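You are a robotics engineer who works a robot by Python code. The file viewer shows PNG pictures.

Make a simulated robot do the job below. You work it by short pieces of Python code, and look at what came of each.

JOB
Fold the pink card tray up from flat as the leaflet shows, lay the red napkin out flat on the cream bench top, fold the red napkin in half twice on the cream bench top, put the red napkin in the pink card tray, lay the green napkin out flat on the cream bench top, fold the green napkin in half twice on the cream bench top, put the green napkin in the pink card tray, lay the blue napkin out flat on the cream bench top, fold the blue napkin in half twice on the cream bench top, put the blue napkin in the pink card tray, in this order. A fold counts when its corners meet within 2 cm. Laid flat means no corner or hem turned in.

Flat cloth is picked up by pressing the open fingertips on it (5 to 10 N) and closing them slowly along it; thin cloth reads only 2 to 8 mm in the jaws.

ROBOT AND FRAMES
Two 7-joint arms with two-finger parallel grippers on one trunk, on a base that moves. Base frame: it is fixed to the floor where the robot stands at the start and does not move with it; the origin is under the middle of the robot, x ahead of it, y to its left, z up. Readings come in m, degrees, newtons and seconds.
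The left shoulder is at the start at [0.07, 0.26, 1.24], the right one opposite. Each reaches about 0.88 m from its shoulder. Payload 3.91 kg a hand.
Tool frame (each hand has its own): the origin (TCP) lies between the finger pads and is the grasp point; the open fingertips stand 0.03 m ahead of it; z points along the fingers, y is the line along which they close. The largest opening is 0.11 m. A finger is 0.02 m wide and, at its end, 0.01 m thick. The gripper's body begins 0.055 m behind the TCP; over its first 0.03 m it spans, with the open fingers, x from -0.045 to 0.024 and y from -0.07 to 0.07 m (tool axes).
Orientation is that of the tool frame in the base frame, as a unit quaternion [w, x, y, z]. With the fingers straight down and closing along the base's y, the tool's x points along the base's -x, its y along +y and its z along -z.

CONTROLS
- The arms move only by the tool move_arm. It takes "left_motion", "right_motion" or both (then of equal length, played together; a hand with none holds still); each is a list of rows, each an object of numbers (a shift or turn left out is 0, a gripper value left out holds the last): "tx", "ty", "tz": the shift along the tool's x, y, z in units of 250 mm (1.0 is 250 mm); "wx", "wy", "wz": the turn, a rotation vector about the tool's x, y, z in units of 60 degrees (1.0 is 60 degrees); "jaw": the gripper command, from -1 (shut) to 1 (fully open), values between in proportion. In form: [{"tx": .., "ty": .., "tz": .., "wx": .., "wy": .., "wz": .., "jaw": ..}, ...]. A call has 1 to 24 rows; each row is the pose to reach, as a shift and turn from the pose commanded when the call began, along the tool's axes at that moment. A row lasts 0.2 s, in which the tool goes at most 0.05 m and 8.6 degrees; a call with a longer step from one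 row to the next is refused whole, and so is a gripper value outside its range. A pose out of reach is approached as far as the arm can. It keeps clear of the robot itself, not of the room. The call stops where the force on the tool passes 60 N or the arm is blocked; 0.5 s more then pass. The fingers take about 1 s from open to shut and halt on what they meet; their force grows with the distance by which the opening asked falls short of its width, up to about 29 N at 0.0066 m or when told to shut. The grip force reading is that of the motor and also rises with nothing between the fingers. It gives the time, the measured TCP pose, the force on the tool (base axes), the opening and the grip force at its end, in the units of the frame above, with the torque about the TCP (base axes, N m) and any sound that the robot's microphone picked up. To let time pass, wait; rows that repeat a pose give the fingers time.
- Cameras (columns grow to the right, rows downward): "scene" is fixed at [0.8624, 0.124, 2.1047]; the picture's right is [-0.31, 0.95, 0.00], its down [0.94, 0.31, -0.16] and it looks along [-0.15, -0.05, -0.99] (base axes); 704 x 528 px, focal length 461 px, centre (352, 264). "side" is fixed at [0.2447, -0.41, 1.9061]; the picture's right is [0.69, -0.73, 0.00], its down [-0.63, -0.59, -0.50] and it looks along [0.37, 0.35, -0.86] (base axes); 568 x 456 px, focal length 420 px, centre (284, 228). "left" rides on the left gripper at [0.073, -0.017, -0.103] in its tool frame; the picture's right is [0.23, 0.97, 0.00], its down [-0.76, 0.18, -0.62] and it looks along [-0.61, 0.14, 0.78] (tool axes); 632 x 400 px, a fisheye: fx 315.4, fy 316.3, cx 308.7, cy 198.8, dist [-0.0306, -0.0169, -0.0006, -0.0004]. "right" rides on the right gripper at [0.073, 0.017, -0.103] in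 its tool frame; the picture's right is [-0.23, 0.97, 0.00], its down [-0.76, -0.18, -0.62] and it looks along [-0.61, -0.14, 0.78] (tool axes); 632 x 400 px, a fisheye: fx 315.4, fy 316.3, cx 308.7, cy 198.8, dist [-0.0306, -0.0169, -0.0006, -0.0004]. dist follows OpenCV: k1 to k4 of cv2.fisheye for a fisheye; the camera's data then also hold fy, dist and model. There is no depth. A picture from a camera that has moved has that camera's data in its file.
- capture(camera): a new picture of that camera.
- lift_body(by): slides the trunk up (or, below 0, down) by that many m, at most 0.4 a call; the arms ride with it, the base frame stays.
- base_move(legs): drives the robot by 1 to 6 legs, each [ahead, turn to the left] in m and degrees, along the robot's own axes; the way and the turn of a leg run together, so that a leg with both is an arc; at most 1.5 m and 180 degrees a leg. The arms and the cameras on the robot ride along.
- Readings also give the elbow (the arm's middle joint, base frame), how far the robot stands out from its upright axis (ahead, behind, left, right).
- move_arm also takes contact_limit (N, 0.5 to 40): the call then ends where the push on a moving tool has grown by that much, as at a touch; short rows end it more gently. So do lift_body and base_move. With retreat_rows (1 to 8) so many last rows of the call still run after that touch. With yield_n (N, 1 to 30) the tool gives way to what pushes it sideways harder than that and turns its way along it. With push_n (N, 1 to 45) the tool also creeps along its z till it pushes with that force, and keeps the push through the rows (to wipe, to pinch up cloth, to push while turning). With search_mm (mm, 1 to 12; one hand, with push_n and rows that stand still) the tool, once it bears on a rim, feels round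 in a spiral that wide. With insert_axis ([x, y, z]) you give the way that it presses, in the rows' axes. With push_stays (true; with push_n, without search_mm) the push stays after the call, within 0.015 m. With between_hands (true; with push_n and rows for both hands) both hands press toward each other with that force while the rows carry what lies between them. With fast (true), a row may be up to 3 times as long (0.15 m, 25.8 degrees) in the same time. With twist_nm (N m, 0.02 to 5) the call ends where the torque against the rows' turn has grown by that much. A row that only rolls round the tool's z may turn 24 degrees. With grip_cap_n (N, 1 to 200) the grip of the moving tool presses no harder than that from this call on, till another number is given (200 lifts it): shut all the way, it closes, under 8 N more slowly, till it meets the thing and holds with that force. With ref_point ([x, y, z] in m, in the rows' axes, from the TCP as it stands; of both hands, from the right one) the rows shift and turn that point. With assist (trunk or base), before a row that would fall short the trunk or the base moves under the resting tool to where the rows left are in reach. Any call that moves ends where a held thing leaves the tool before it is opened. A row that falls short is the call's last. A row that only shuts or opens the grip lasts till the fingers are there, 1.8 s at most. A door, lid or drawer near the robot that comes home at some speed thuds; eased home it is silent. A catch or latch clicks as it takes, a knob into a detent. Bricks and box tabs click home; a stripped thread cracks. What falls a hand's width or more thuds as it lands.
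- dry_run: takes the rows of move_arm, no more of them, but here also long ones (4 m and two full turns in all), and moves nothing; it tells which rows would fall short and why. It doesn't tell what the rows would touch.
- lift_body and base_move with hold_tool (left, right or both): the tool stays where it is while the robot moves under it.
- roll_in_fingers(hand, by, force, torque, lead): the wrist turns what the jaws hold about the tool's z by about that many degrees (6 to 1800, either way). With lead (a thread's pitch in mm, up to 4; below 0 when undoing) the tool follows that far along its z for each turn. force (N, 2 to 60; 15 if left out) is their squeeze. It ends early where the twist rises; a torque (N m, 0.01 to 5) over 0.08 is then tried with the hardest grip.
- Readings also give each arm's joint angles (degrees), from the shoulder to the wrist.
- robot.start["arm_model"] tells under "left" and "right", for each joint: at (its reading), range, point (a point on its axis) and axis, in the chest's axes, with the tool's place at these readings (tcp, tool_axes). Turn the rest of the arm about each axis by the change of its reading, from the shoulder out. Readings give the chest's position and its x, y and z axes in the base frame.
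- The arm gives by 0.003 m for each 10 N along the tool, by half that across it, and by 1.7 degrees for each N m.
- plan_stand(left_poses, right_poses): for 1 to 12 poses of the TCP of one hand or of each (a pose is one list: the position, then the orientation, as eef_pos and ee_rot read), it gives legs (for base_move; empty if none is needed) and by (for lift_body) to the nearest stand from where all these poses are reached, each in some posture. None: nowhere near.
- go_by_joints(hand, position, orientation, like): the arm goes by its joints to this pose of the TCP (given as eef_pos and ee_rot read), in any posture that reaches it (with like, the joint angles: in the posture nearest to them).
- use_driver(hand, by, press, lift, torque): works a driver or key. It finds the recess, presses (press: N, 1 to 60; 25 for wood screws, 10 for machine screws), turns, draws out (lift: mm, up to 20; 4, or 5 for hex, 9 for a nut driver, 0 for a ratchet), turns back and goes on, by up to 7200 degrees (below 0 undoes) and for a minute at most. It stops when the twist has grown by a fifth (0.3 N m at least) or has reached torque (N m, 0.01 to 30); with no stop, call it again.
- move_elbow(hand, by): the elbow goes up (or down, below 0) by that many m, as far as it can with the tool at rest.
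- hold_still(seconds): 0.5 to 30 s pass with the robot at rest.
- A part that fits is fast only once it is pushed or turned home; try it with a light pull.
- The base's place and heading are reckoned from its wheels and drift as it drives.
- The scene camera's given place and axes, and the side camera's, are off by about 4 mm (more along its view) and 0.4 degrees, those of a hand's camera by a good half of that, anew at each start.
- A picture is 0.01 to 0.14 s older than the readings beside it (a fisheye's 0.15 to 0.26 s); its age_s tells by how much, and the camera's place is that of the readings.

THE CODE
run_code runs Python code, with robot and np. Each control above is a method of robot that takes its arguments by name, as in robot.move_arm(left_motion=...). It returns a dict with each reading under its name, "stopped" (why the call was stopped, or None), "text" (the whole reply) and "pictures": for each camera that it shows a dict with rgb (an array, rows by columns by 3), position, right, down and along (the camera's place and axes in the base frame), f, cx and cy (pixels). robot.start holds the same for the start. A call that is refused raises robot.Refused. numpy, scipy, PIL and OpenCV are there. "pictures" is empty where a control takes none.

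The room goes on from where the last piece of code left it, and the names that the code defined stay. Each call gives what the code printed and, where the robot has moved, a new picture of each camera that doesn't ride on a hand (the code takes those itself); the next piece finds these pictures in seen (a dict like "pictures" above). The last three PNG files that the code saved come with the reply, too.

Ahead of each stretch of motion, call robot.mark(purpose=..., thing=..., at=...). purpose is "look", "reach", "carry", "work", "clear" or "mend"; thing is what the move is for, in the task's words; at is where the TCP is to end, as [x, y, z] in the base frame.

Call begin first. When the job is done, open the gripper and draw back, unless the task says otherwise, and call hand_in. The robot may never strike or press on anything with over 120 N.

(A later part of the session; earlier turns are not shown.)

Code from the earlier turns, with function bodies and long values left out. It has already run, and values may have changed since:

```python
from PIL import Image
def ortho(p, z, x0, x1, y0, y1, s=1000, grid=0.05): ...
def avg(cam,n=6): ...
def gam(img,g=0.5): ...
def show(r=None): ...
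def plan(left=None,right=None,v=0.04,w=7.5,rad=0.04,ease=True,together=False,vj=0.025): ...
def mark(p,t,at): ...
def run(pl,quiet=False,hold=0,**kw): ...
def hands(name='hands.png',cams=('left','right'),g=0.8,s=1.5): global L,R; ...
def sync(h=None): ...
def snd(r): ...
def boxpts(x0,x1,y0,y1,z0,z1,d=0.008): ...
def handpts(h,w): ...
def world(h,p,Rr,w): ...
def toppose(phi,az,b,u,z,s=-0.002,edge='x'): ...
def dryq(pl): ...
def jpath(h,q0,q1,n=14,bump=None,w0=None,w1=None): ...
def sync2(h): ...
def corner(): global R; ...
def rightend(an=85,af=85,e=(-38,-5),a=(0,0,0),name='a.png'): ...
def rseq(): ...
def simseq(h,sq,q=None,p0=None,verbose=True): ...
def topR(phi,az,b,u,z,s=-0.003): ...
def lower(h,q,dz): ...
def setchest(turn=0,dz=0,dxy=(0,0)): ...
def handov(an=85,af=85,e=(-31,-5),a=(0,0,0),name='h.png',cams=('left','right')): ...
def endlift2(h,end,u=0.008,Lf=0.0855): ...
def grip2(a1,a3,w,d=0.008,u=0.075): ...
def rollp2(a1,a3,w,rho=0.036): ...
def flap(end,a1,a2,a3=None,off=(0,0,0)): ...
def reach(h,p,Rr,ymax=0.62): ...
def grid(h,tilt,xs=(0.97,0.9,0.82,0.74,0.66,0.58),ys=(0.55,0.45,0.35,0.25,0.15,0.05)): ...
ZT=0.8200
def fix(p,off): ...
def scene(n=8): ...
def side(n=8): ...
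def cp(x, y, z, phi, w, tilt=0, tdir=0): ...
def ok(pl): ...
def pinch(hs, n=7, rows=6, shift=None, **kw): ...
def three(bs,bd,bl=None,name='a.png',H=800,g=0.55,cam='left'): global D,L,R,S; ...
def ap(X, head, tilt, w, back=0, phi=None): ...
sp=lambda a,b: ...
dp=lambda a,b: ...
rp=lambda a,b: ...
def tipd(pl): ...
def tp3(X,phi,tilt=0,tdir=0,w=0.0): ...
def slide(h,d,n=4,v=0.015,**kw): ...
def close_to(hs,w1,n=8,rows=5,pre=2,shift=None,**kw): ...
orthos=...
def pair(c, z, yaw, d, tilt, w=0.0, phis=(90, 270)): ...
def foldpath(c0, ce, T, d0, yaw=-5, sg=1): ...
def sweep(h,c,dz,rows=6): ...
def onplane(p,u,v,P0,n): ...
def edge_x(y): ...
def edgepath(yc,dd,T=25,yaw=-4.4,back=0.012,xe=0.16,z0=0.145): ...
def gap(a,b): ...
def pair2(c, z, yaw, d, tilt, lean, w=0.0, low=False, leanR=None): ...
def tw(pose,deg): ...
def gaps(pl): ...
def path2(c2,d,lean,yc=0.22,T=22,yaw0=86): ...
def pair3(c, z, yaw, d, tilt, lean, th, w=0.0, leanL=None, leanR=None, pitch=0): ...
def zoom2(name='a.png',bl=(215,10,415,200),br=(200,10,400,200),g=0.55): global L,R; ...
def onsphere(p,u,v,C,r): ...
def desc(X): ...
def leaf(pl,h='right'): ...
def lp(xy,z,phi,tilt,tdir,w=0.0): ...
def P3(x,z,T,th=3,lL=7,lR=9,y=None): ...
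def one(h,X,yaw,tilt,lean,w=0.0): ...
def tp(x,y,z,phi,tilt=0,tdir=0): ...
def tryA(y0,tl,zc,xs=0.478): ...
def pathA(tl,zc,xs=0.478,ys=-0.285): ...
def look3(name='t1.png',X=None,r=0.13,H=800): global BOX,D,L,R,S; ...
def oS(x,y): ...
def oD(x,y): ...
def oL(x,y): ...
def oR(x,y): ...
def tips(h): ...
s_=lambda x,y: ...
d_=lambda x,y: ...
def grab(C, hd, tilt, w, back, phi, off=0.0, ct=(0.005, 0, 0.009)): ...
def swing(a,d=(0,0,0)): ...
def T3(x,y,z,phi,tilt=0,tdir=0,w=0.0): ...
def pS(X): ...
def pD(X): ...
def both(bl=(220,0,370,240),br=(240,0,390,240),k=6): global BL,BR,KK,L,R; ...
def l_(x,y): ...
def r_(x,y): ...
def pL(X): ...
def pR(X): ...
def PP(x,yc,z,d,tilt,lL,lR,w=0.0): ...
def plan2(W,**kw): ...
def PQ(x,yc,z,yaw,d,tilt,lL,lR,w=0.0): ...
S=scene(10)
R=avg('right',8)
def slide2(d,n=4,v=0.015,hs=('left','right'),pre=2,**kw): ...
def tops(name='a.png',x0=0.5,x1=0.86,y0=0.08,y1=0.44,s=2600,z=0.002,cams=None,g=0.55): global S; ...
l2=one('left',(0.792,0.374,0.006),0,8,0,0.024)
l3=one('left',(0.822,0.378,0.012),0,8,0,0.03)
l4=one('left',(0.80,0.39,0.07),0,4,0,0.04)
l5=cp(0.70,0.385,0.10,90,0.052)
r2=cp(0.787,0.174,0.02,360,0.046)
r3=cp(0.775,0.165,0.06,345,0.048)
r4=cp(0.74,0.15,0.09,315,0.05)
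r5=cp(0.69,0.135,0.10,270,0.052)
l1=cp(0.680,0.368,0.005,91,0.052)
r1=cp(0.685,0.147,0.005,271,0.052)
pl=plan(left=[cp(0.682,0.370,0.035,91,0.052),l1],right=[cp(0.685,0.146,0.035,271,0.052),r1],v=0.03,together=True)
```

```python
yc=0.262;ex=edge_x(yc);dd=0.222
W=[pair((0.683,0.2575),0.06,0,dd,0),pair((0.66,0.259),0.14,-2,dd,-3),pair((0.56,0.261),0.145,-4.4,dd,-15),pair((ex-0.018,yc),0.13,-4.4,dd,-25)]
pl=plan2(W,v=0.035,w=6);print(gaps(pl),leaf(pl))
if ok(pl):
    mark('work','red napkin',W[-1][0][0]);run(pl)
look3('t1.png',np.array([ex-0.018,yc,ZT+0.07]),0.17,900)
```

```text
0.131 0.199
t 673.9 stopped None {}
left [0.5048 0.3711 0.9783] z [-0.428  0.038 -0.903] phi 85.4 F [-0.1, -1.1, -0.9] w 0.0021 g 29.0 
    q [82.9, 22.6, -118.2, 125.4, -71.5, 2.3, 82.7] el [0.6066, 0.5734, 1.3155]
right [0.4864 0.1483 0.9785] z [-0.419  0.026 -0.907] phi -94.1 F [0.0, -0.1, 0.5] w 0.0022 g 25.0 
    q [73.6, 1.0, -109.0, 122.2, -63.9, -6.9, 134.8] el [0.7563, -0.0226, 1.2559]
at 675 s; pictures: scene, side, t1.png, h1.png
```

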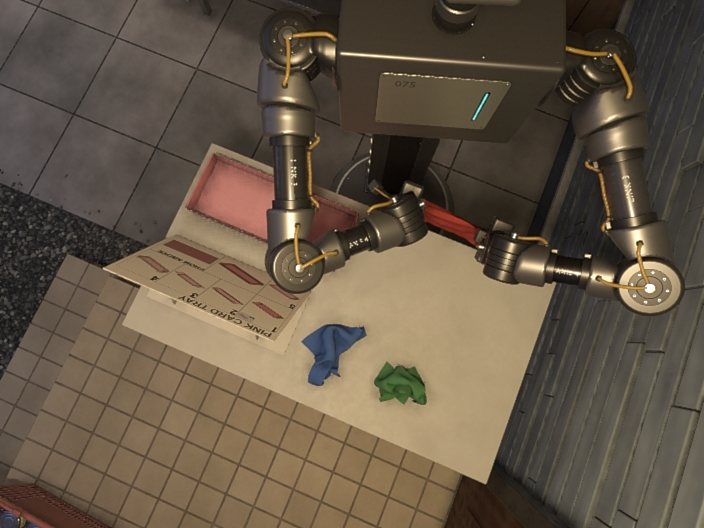

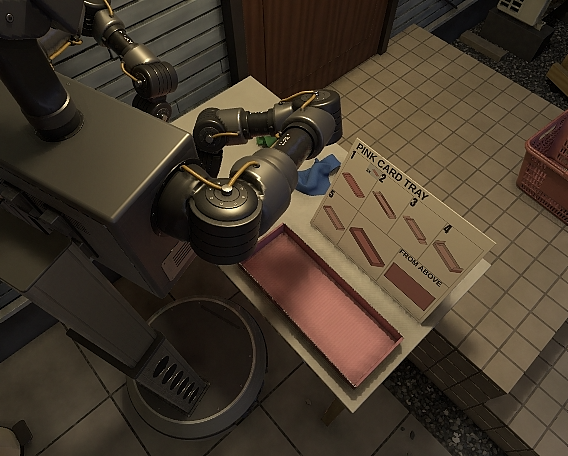

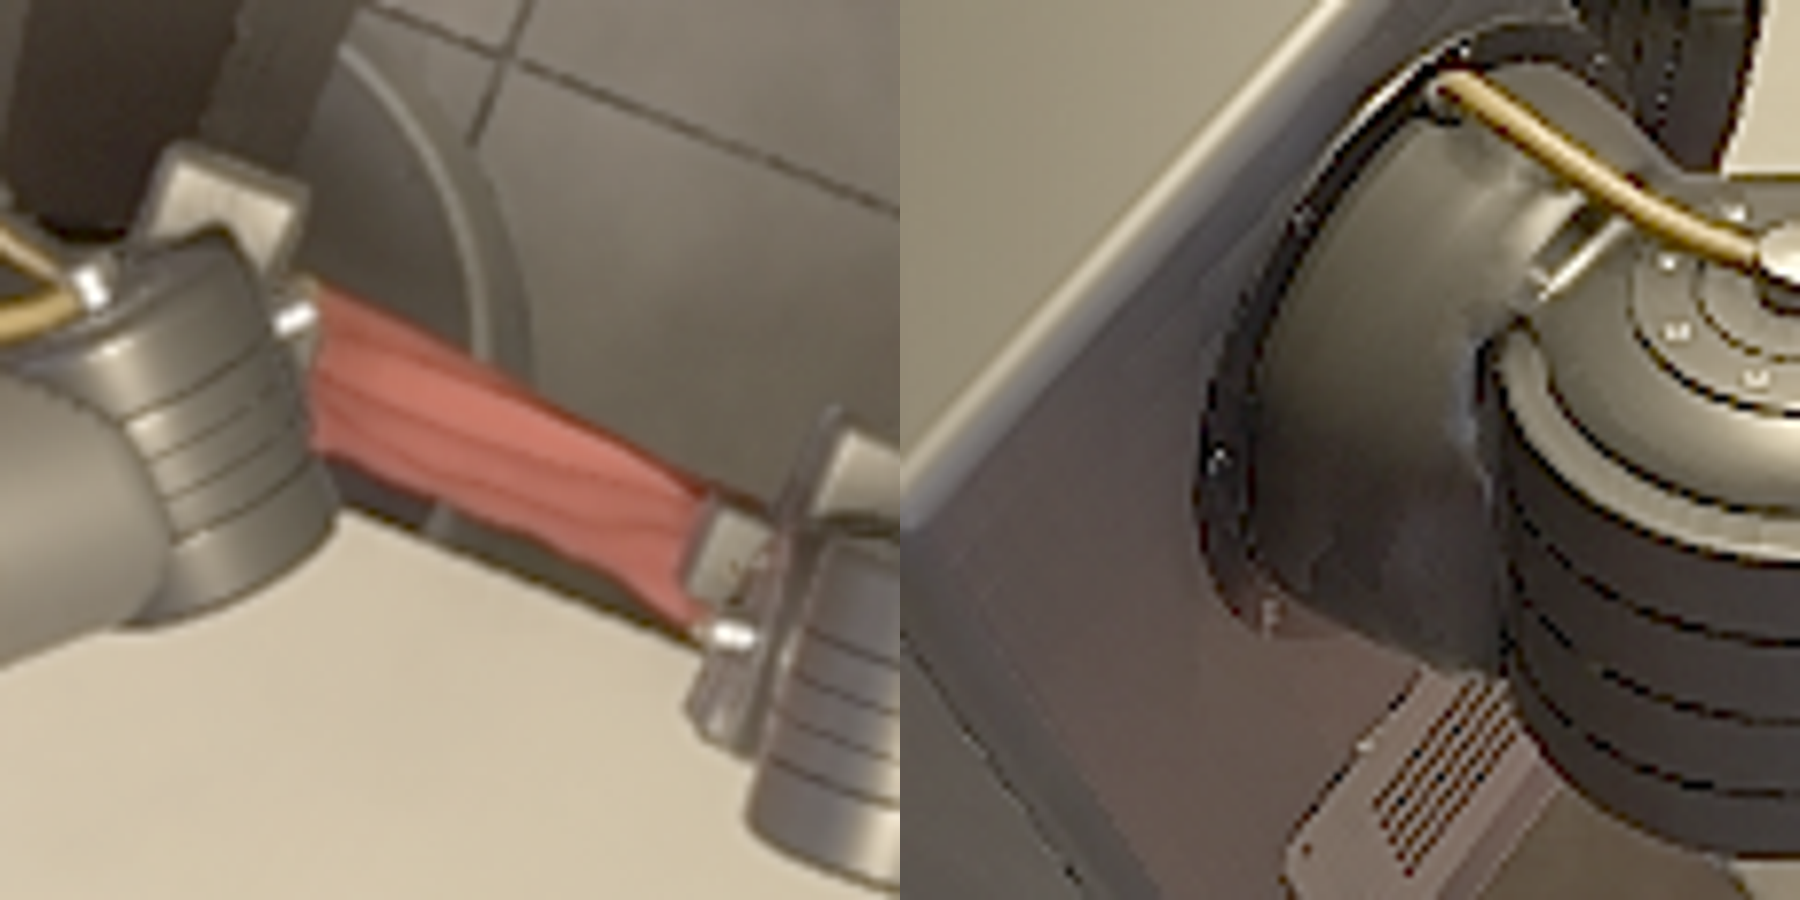

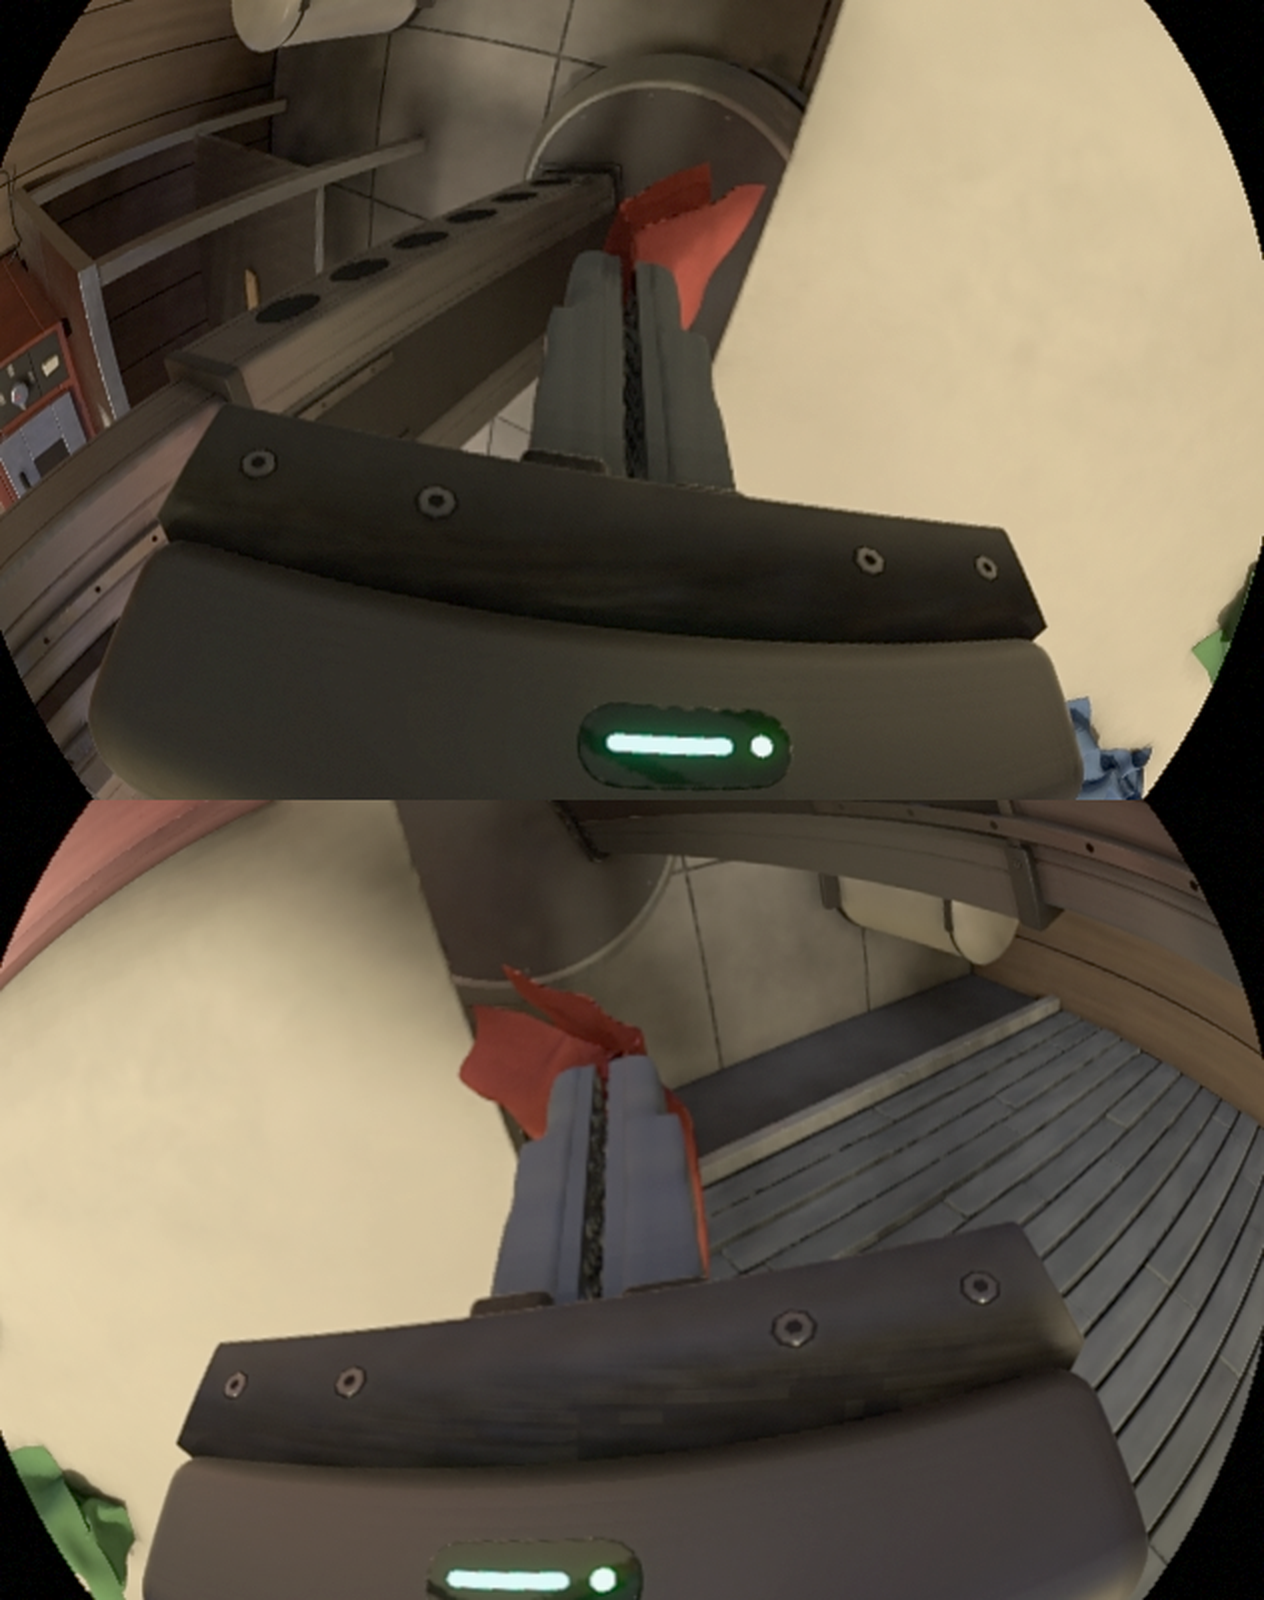

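```python
W=[pair((ex-0.036,yc),0.122,-4.4,dd,-27),pair((ex-0.032,yc),0.066,-4.4,dd,-27),pair((ex+0.03,yc-0.003),0.04,-4.4,dd,-18),pair((ex+0.11,yc-0.008),0.022,-4.4,dd,-4),pair((ex+0.195,yc-0.014),0.014,-4.4,dd,8)]
pl=plan2(W,v=0.025,w=5,rad=0.02);print(gaps(pl),leaf(pl))
if ok(pl):
    mark('work','red napkin',W[-1][0][0]);run(pl)
hands('h1.png');orthos('a.png',0.52,0.78,0.08,0.40,2000)
```

```text
0.132 0.191
t 678.7 stopped None {}
left [0.7017 0.3585 0.8632] z [ 0.127 -0.005 -0.992] phi 85.5 F [-0.9, 0.2, 0.1] w 0.0021 g 28.6 
    q [74.5, 18.6, -119.8, 94.8, -52.2, -23.7, 55.4] el [0.6094, 0.5465, 1.2592]
right [0.6809 0.1365 0.864 ] z [ 0.137 -0.012 -0.991] phi -94.1 F [0.0, -0.6, 0.0] w 0.0022 g 24.6 
    q [73.6, 1.5, -122.9, 98.0, -62.5, -27.9, 114.6] el [0.7568, -0.0302, 1.2446]
at 679 s; pictures: scene, side, h1.png, a.png
```

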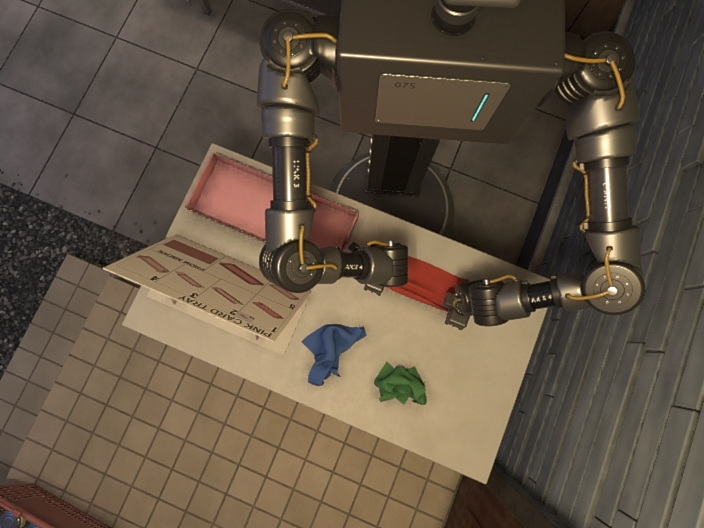

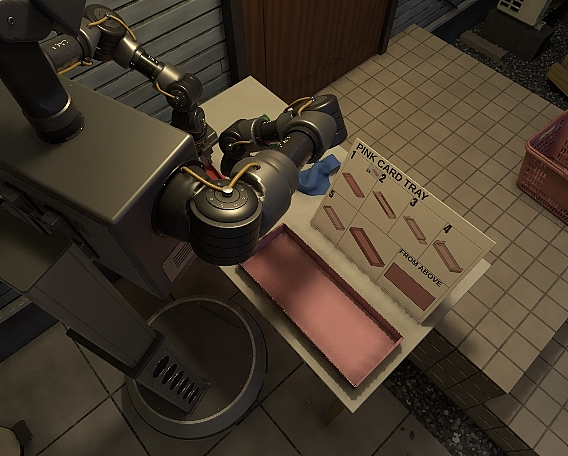

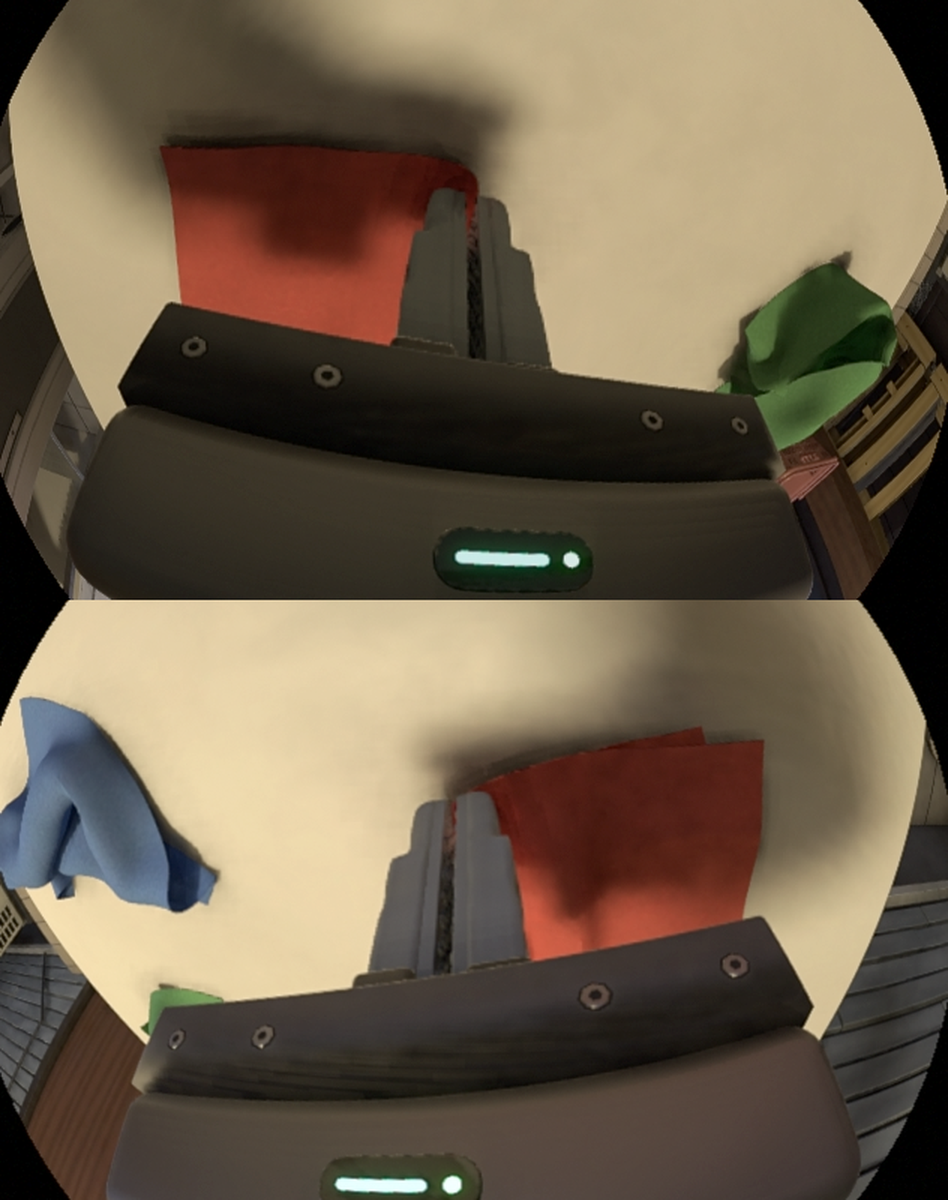

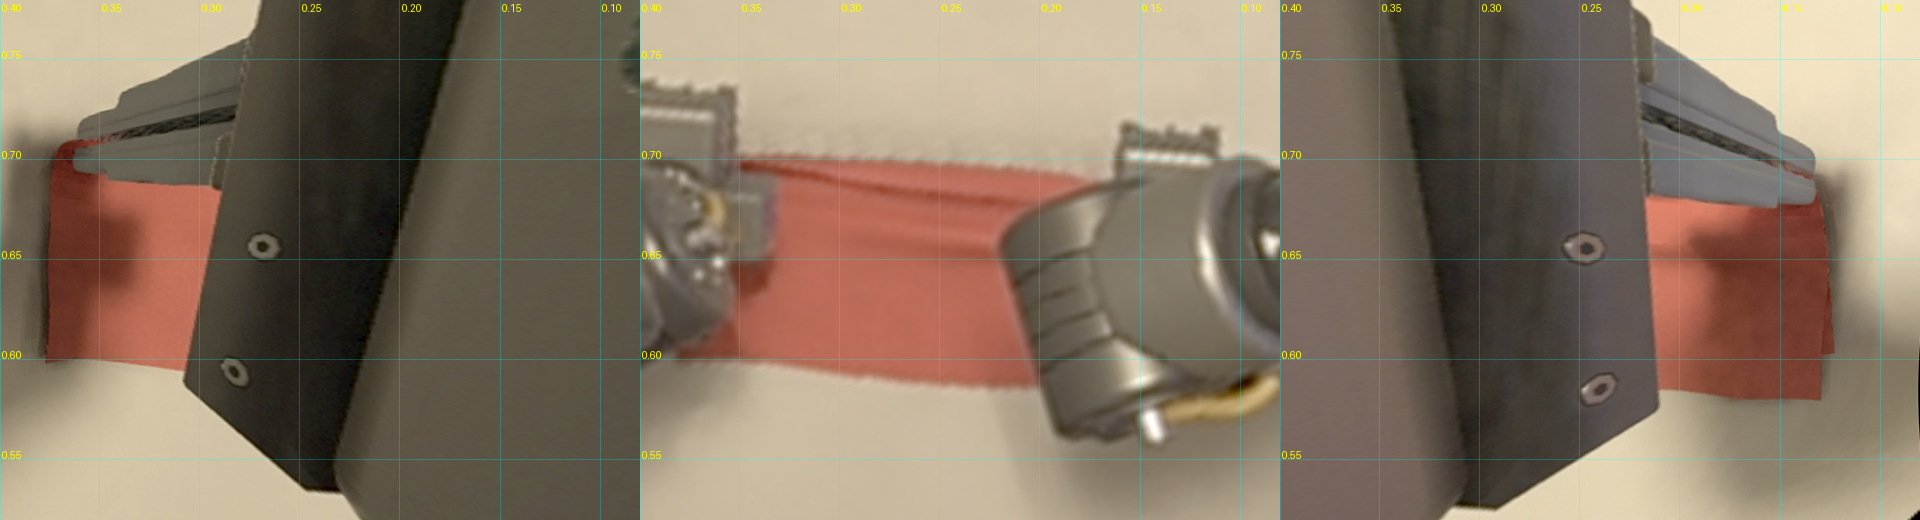

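```python
def stretch(p,lo=None,hi=None,ch=0):
    g=p['rgb'].astype(float)[...,ch]
    q=dict(p);g=np.clip((g-lo)/(hi-lo),0,1)*255;q['rgb']=np.dstack([g]*3).astype(np.uint8);return q
L=avg('left',14);R=avg('right',10)
a=Image.fromarray(gam(L['rgb'],0.5)).crop((90,70,340,230)).resize((1500,960),Image.LANCZOS);a.save('h1.png')
i1=ortho(stretch(L,60,170),ZT+0.003,0.57,0.73,0.29,0.40,6000);i2=ortho(stretch(R,50,170),ZT+0.003,0.57,0.73,0.11,0.22,6000)
im=Image.new('RGB',(i1.width*2,i1.height));im.paste(i1,(0,0));im.paste(i2,(i1.width,0));im.save('a.png')
```

```text
at 679 s; pictures: h1.png, a.png
```

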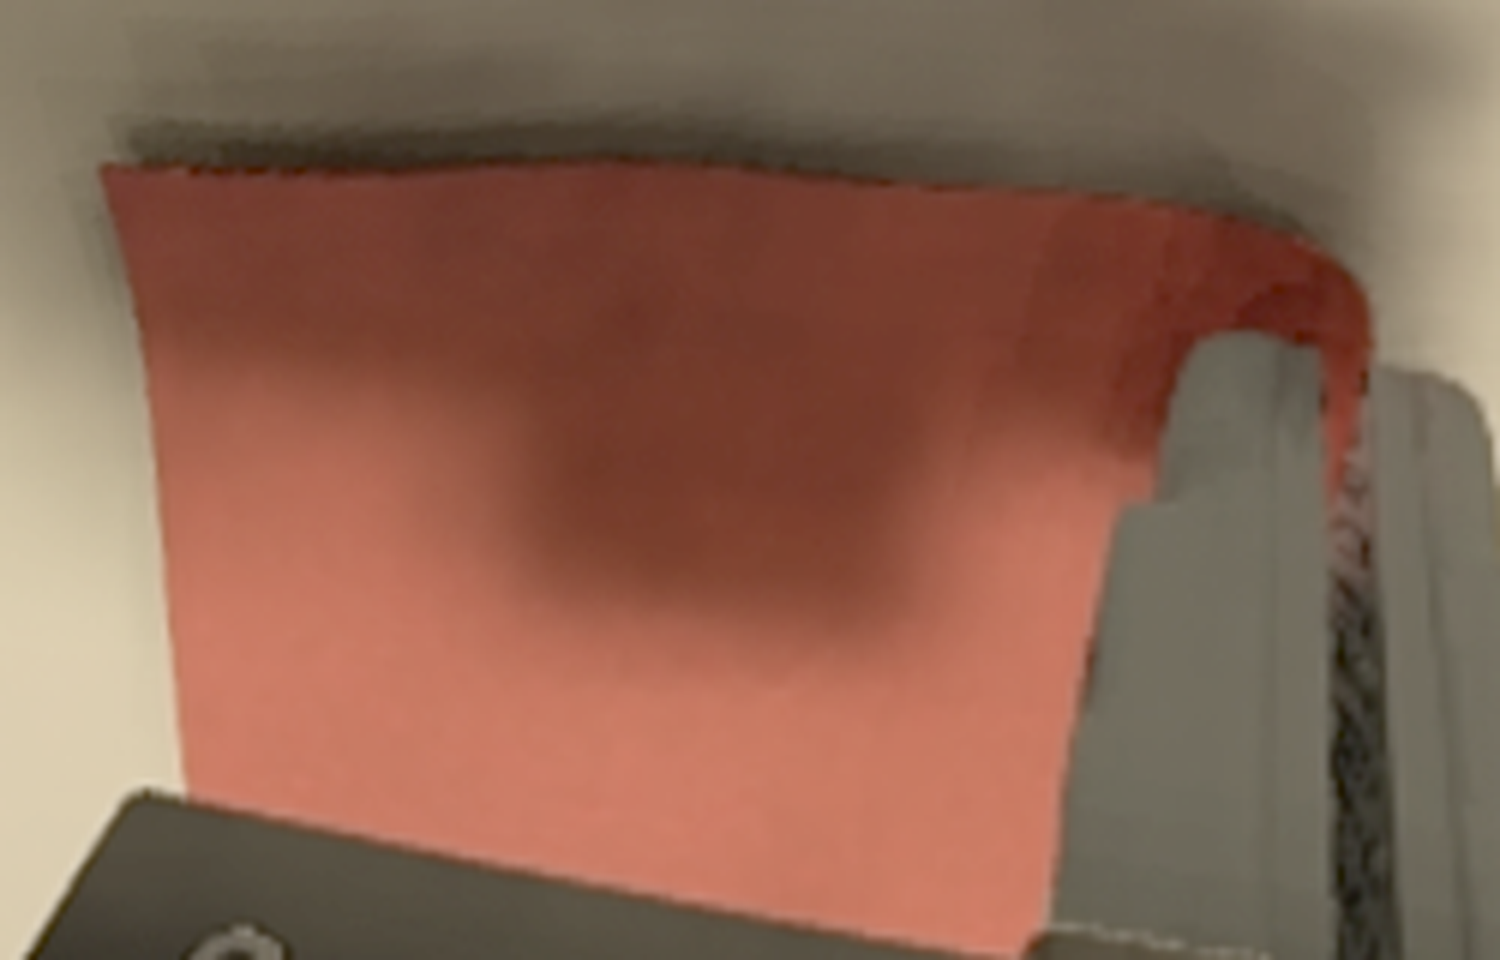

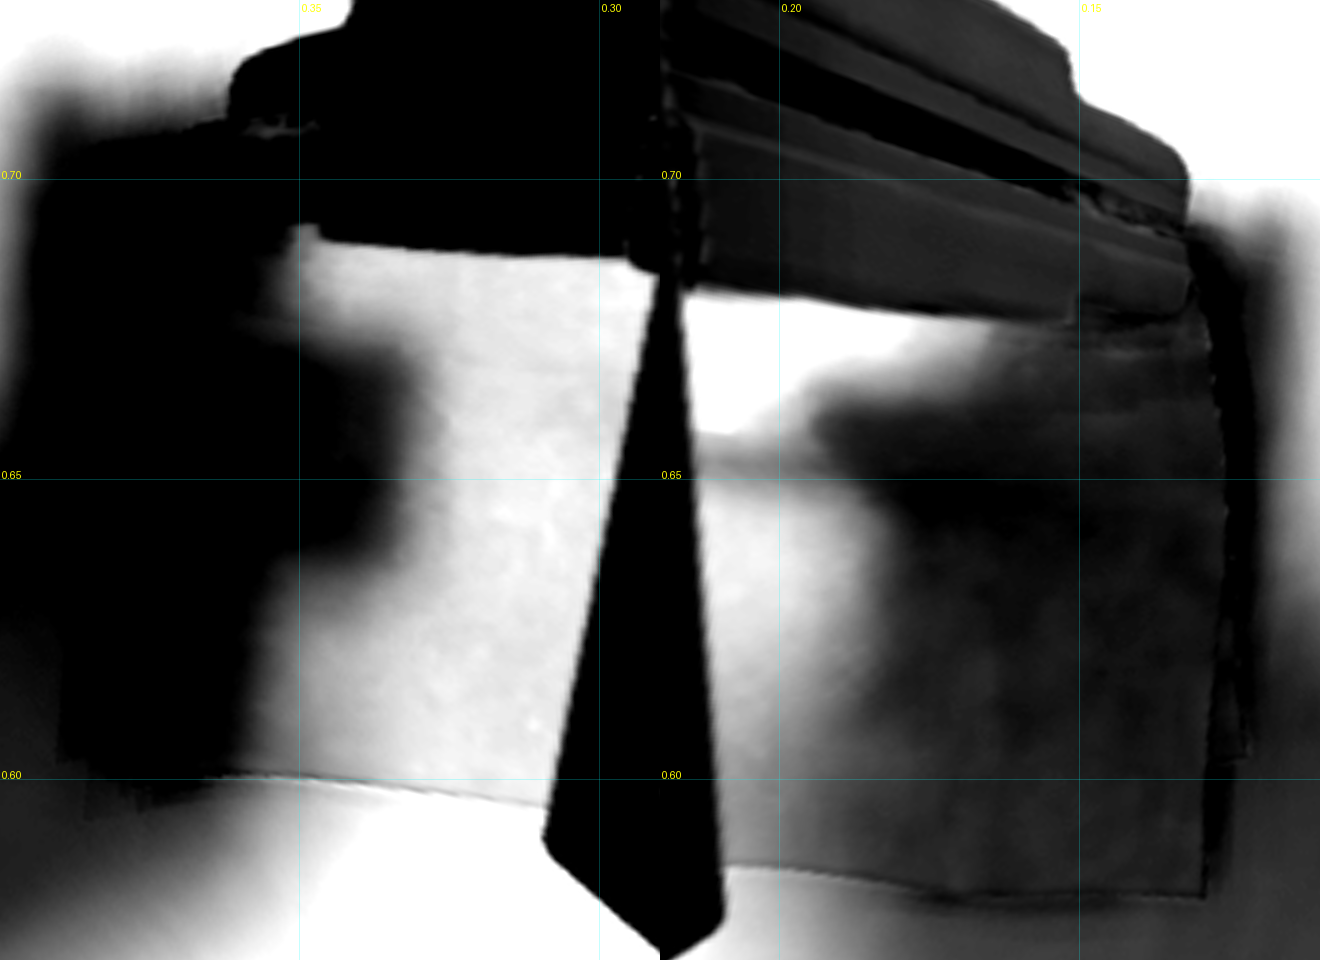

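```python
R=avg('right',16)
a=Image.fromarray(gam(R['rgb'],0.42)).crop((280,70,530,180)).resize((2000,880),Image.LANCZOS);a.save('h1.png');print(tips('left'),tips('right'))
```

```text
[0.7055 0.3583 0.8334] [0.685  0.1361 0.8343]
at 679 s; pictures: h1.png
```

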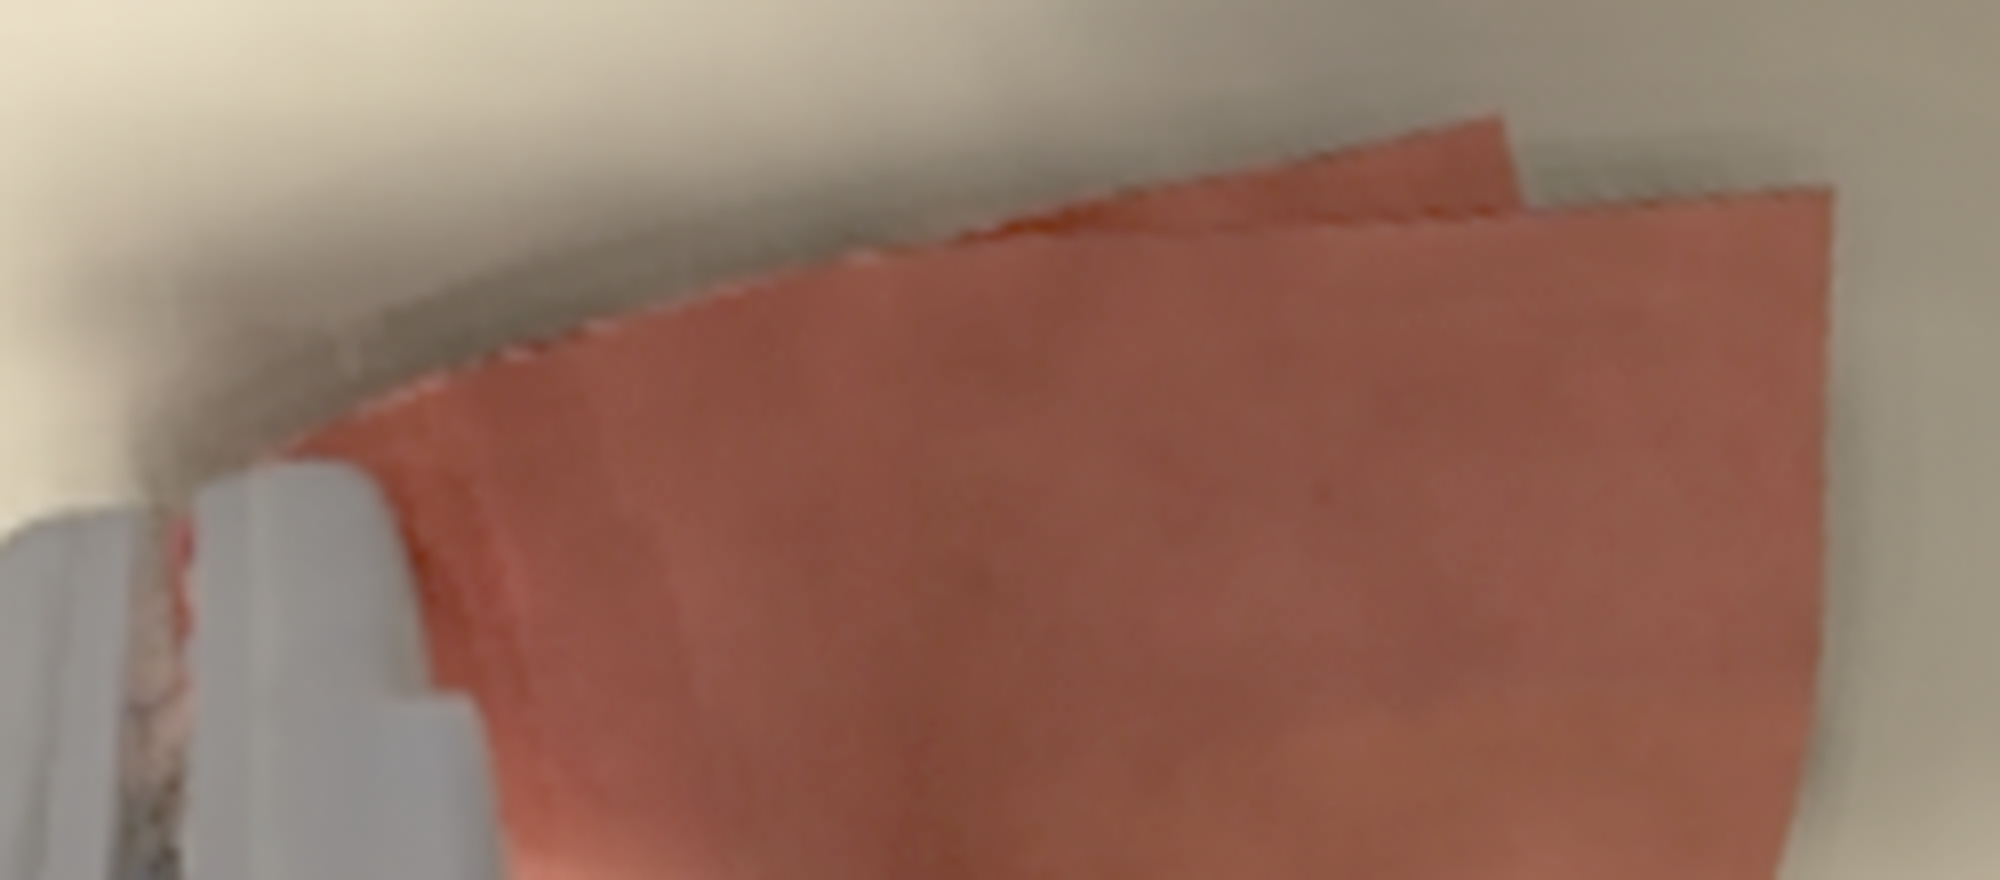

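```python
c=np.array([ex+0.195,yc-0.014])
W=[pair(c+[0.006,0],0.012,-4.4,dd,8,0.026),pair(c+[0.03,-0.002],0.016,-4.4,dd,8,0.03),pair(c+[0.03,-0.002],0.06,-4.4,0.24,4,0.04),pair(c+[-0.01,0],0.09,-4.4,0.27,0,0.05)]
pl=plan2(W,v=0.025,w=5,rad=0.015,vj=0.012)
if ok(pl):
    mark('clear','red napkin',W[-1][0][0]);run(pl)
hands('h1.png');orthos('a.png',0.55,0.76,0.09,0.41,2000)
```

```text
t 681.5 stopped None {}
left [0.6969 0.383  0.9384] z [-0.01   0.002 -1.   ] phi 85.4 F [0.5, 0.5, -0.4] w 0.05 g 0.1 
    q [83.9, 21.4, -116.7, 100.5, -62.8, -10.2, 59.8] el [0.612, 0.5673, 1.3201]
right [0.6752 0.1113 0.9407] z [-0.006 -0.003 -1.   ] phi -94.0 F [-0.2, -0.3, 0.0] w 0.0502 g 0.1 
    q [82.2, 8.5, -117.1, 111.1, -66.0, -16.8, 118.2] el [0.7817, -0.0718, 1.3026]
at 681 s; pictures: scene, side, h1.png, a.png
```

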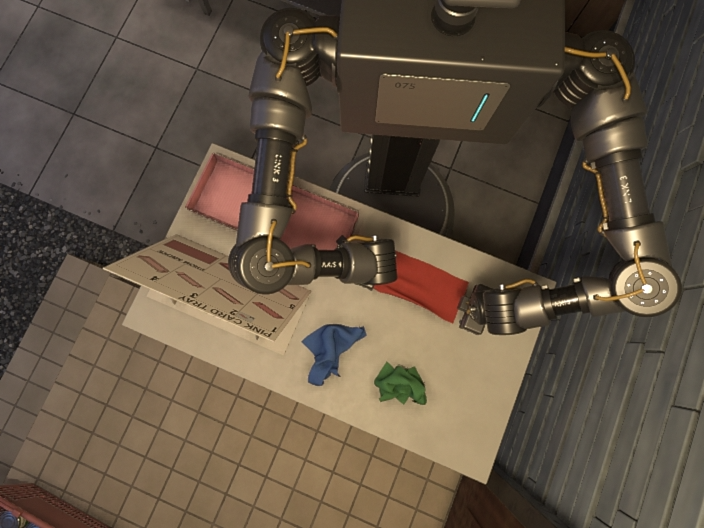

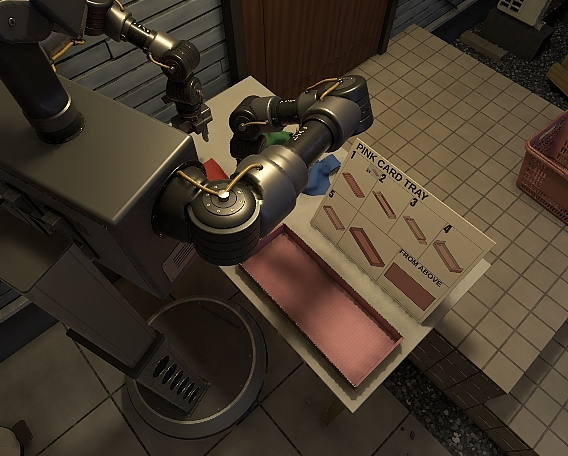

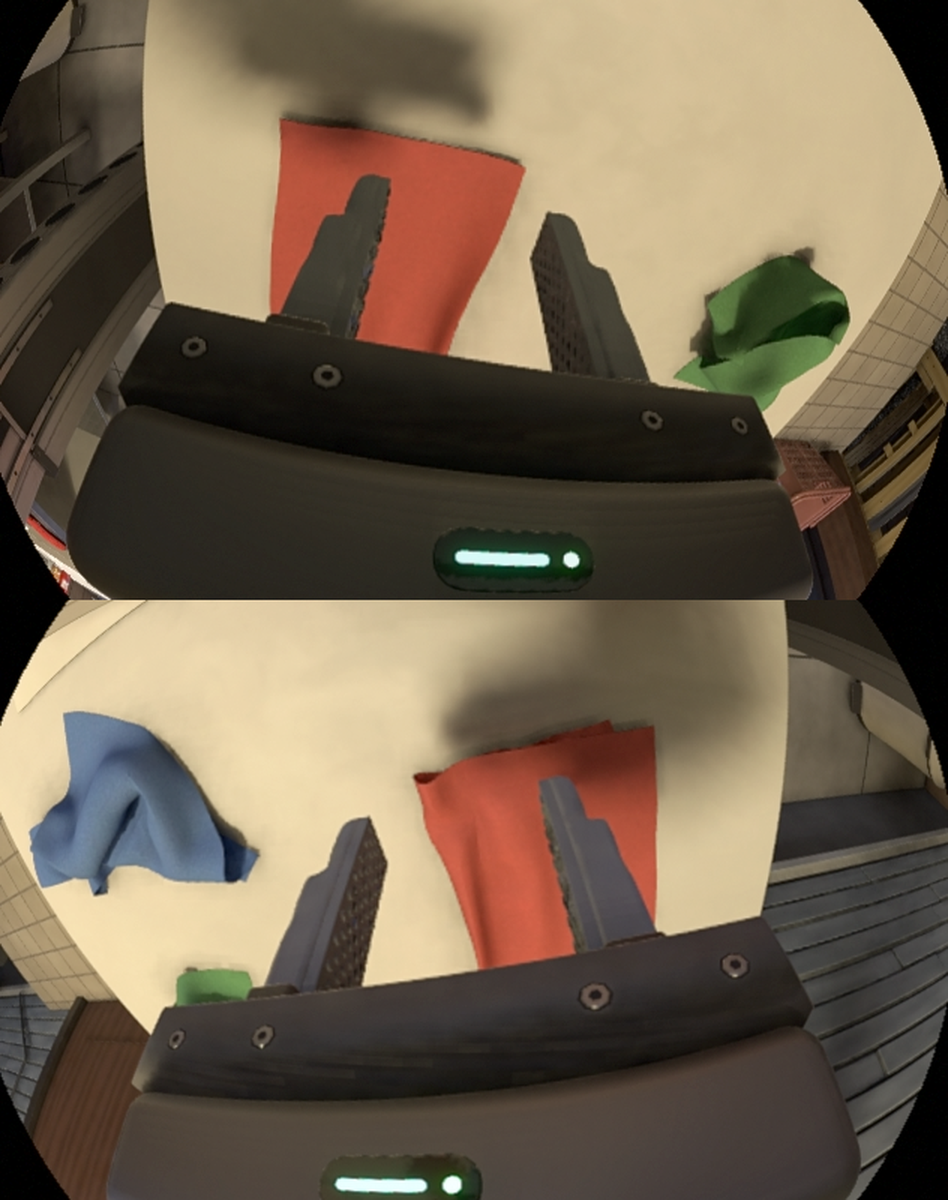

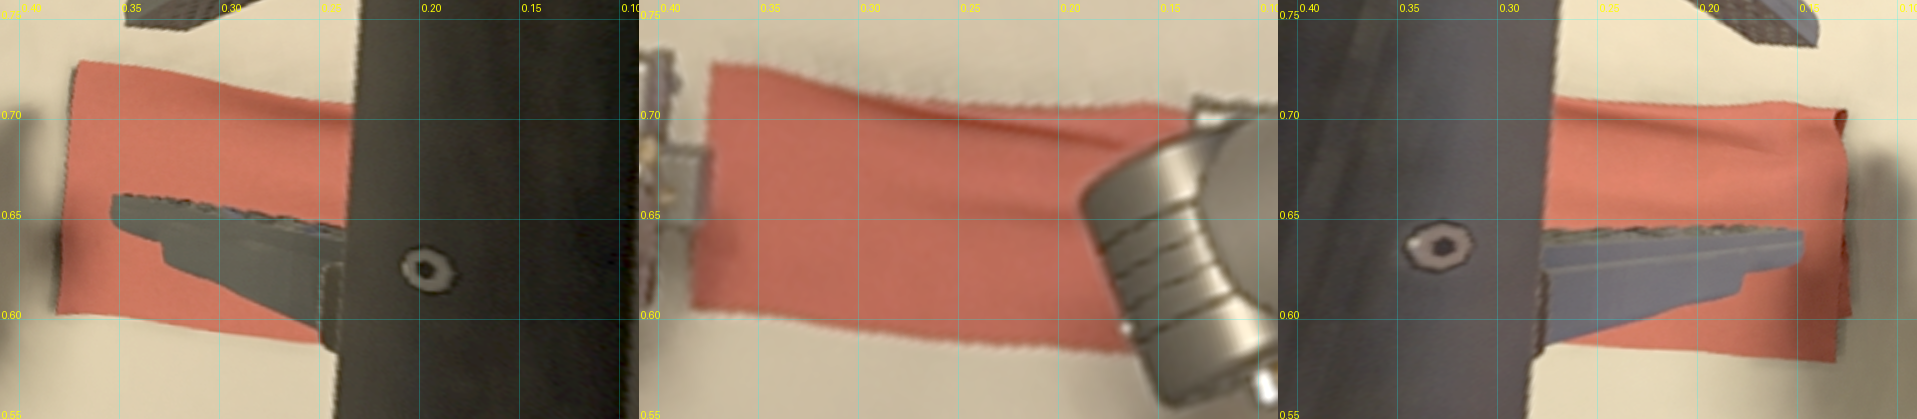

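```python
R=avg('right',16);L=avg('left',12)
a=Image.fromarray(gam(R['rgb'],0.5)).crop((265,65,450,165)).resize((1850,1000),Image.LANCZOS);a.save('h1.png')
a=Image.fromarray(gam(L['rgb'],0.5)).crop((175,60,360,140)).resize((1850,800),Image.LANCZOS);a.save('a.png')
S=scene(10);ortho(stretch(S,100,175),ZT+0.003,0.56,0.75,0.10,0.40,5000).save('t1.png')
```

```text
at 681 s; pictures: h1.png, a.png, t1.png
```

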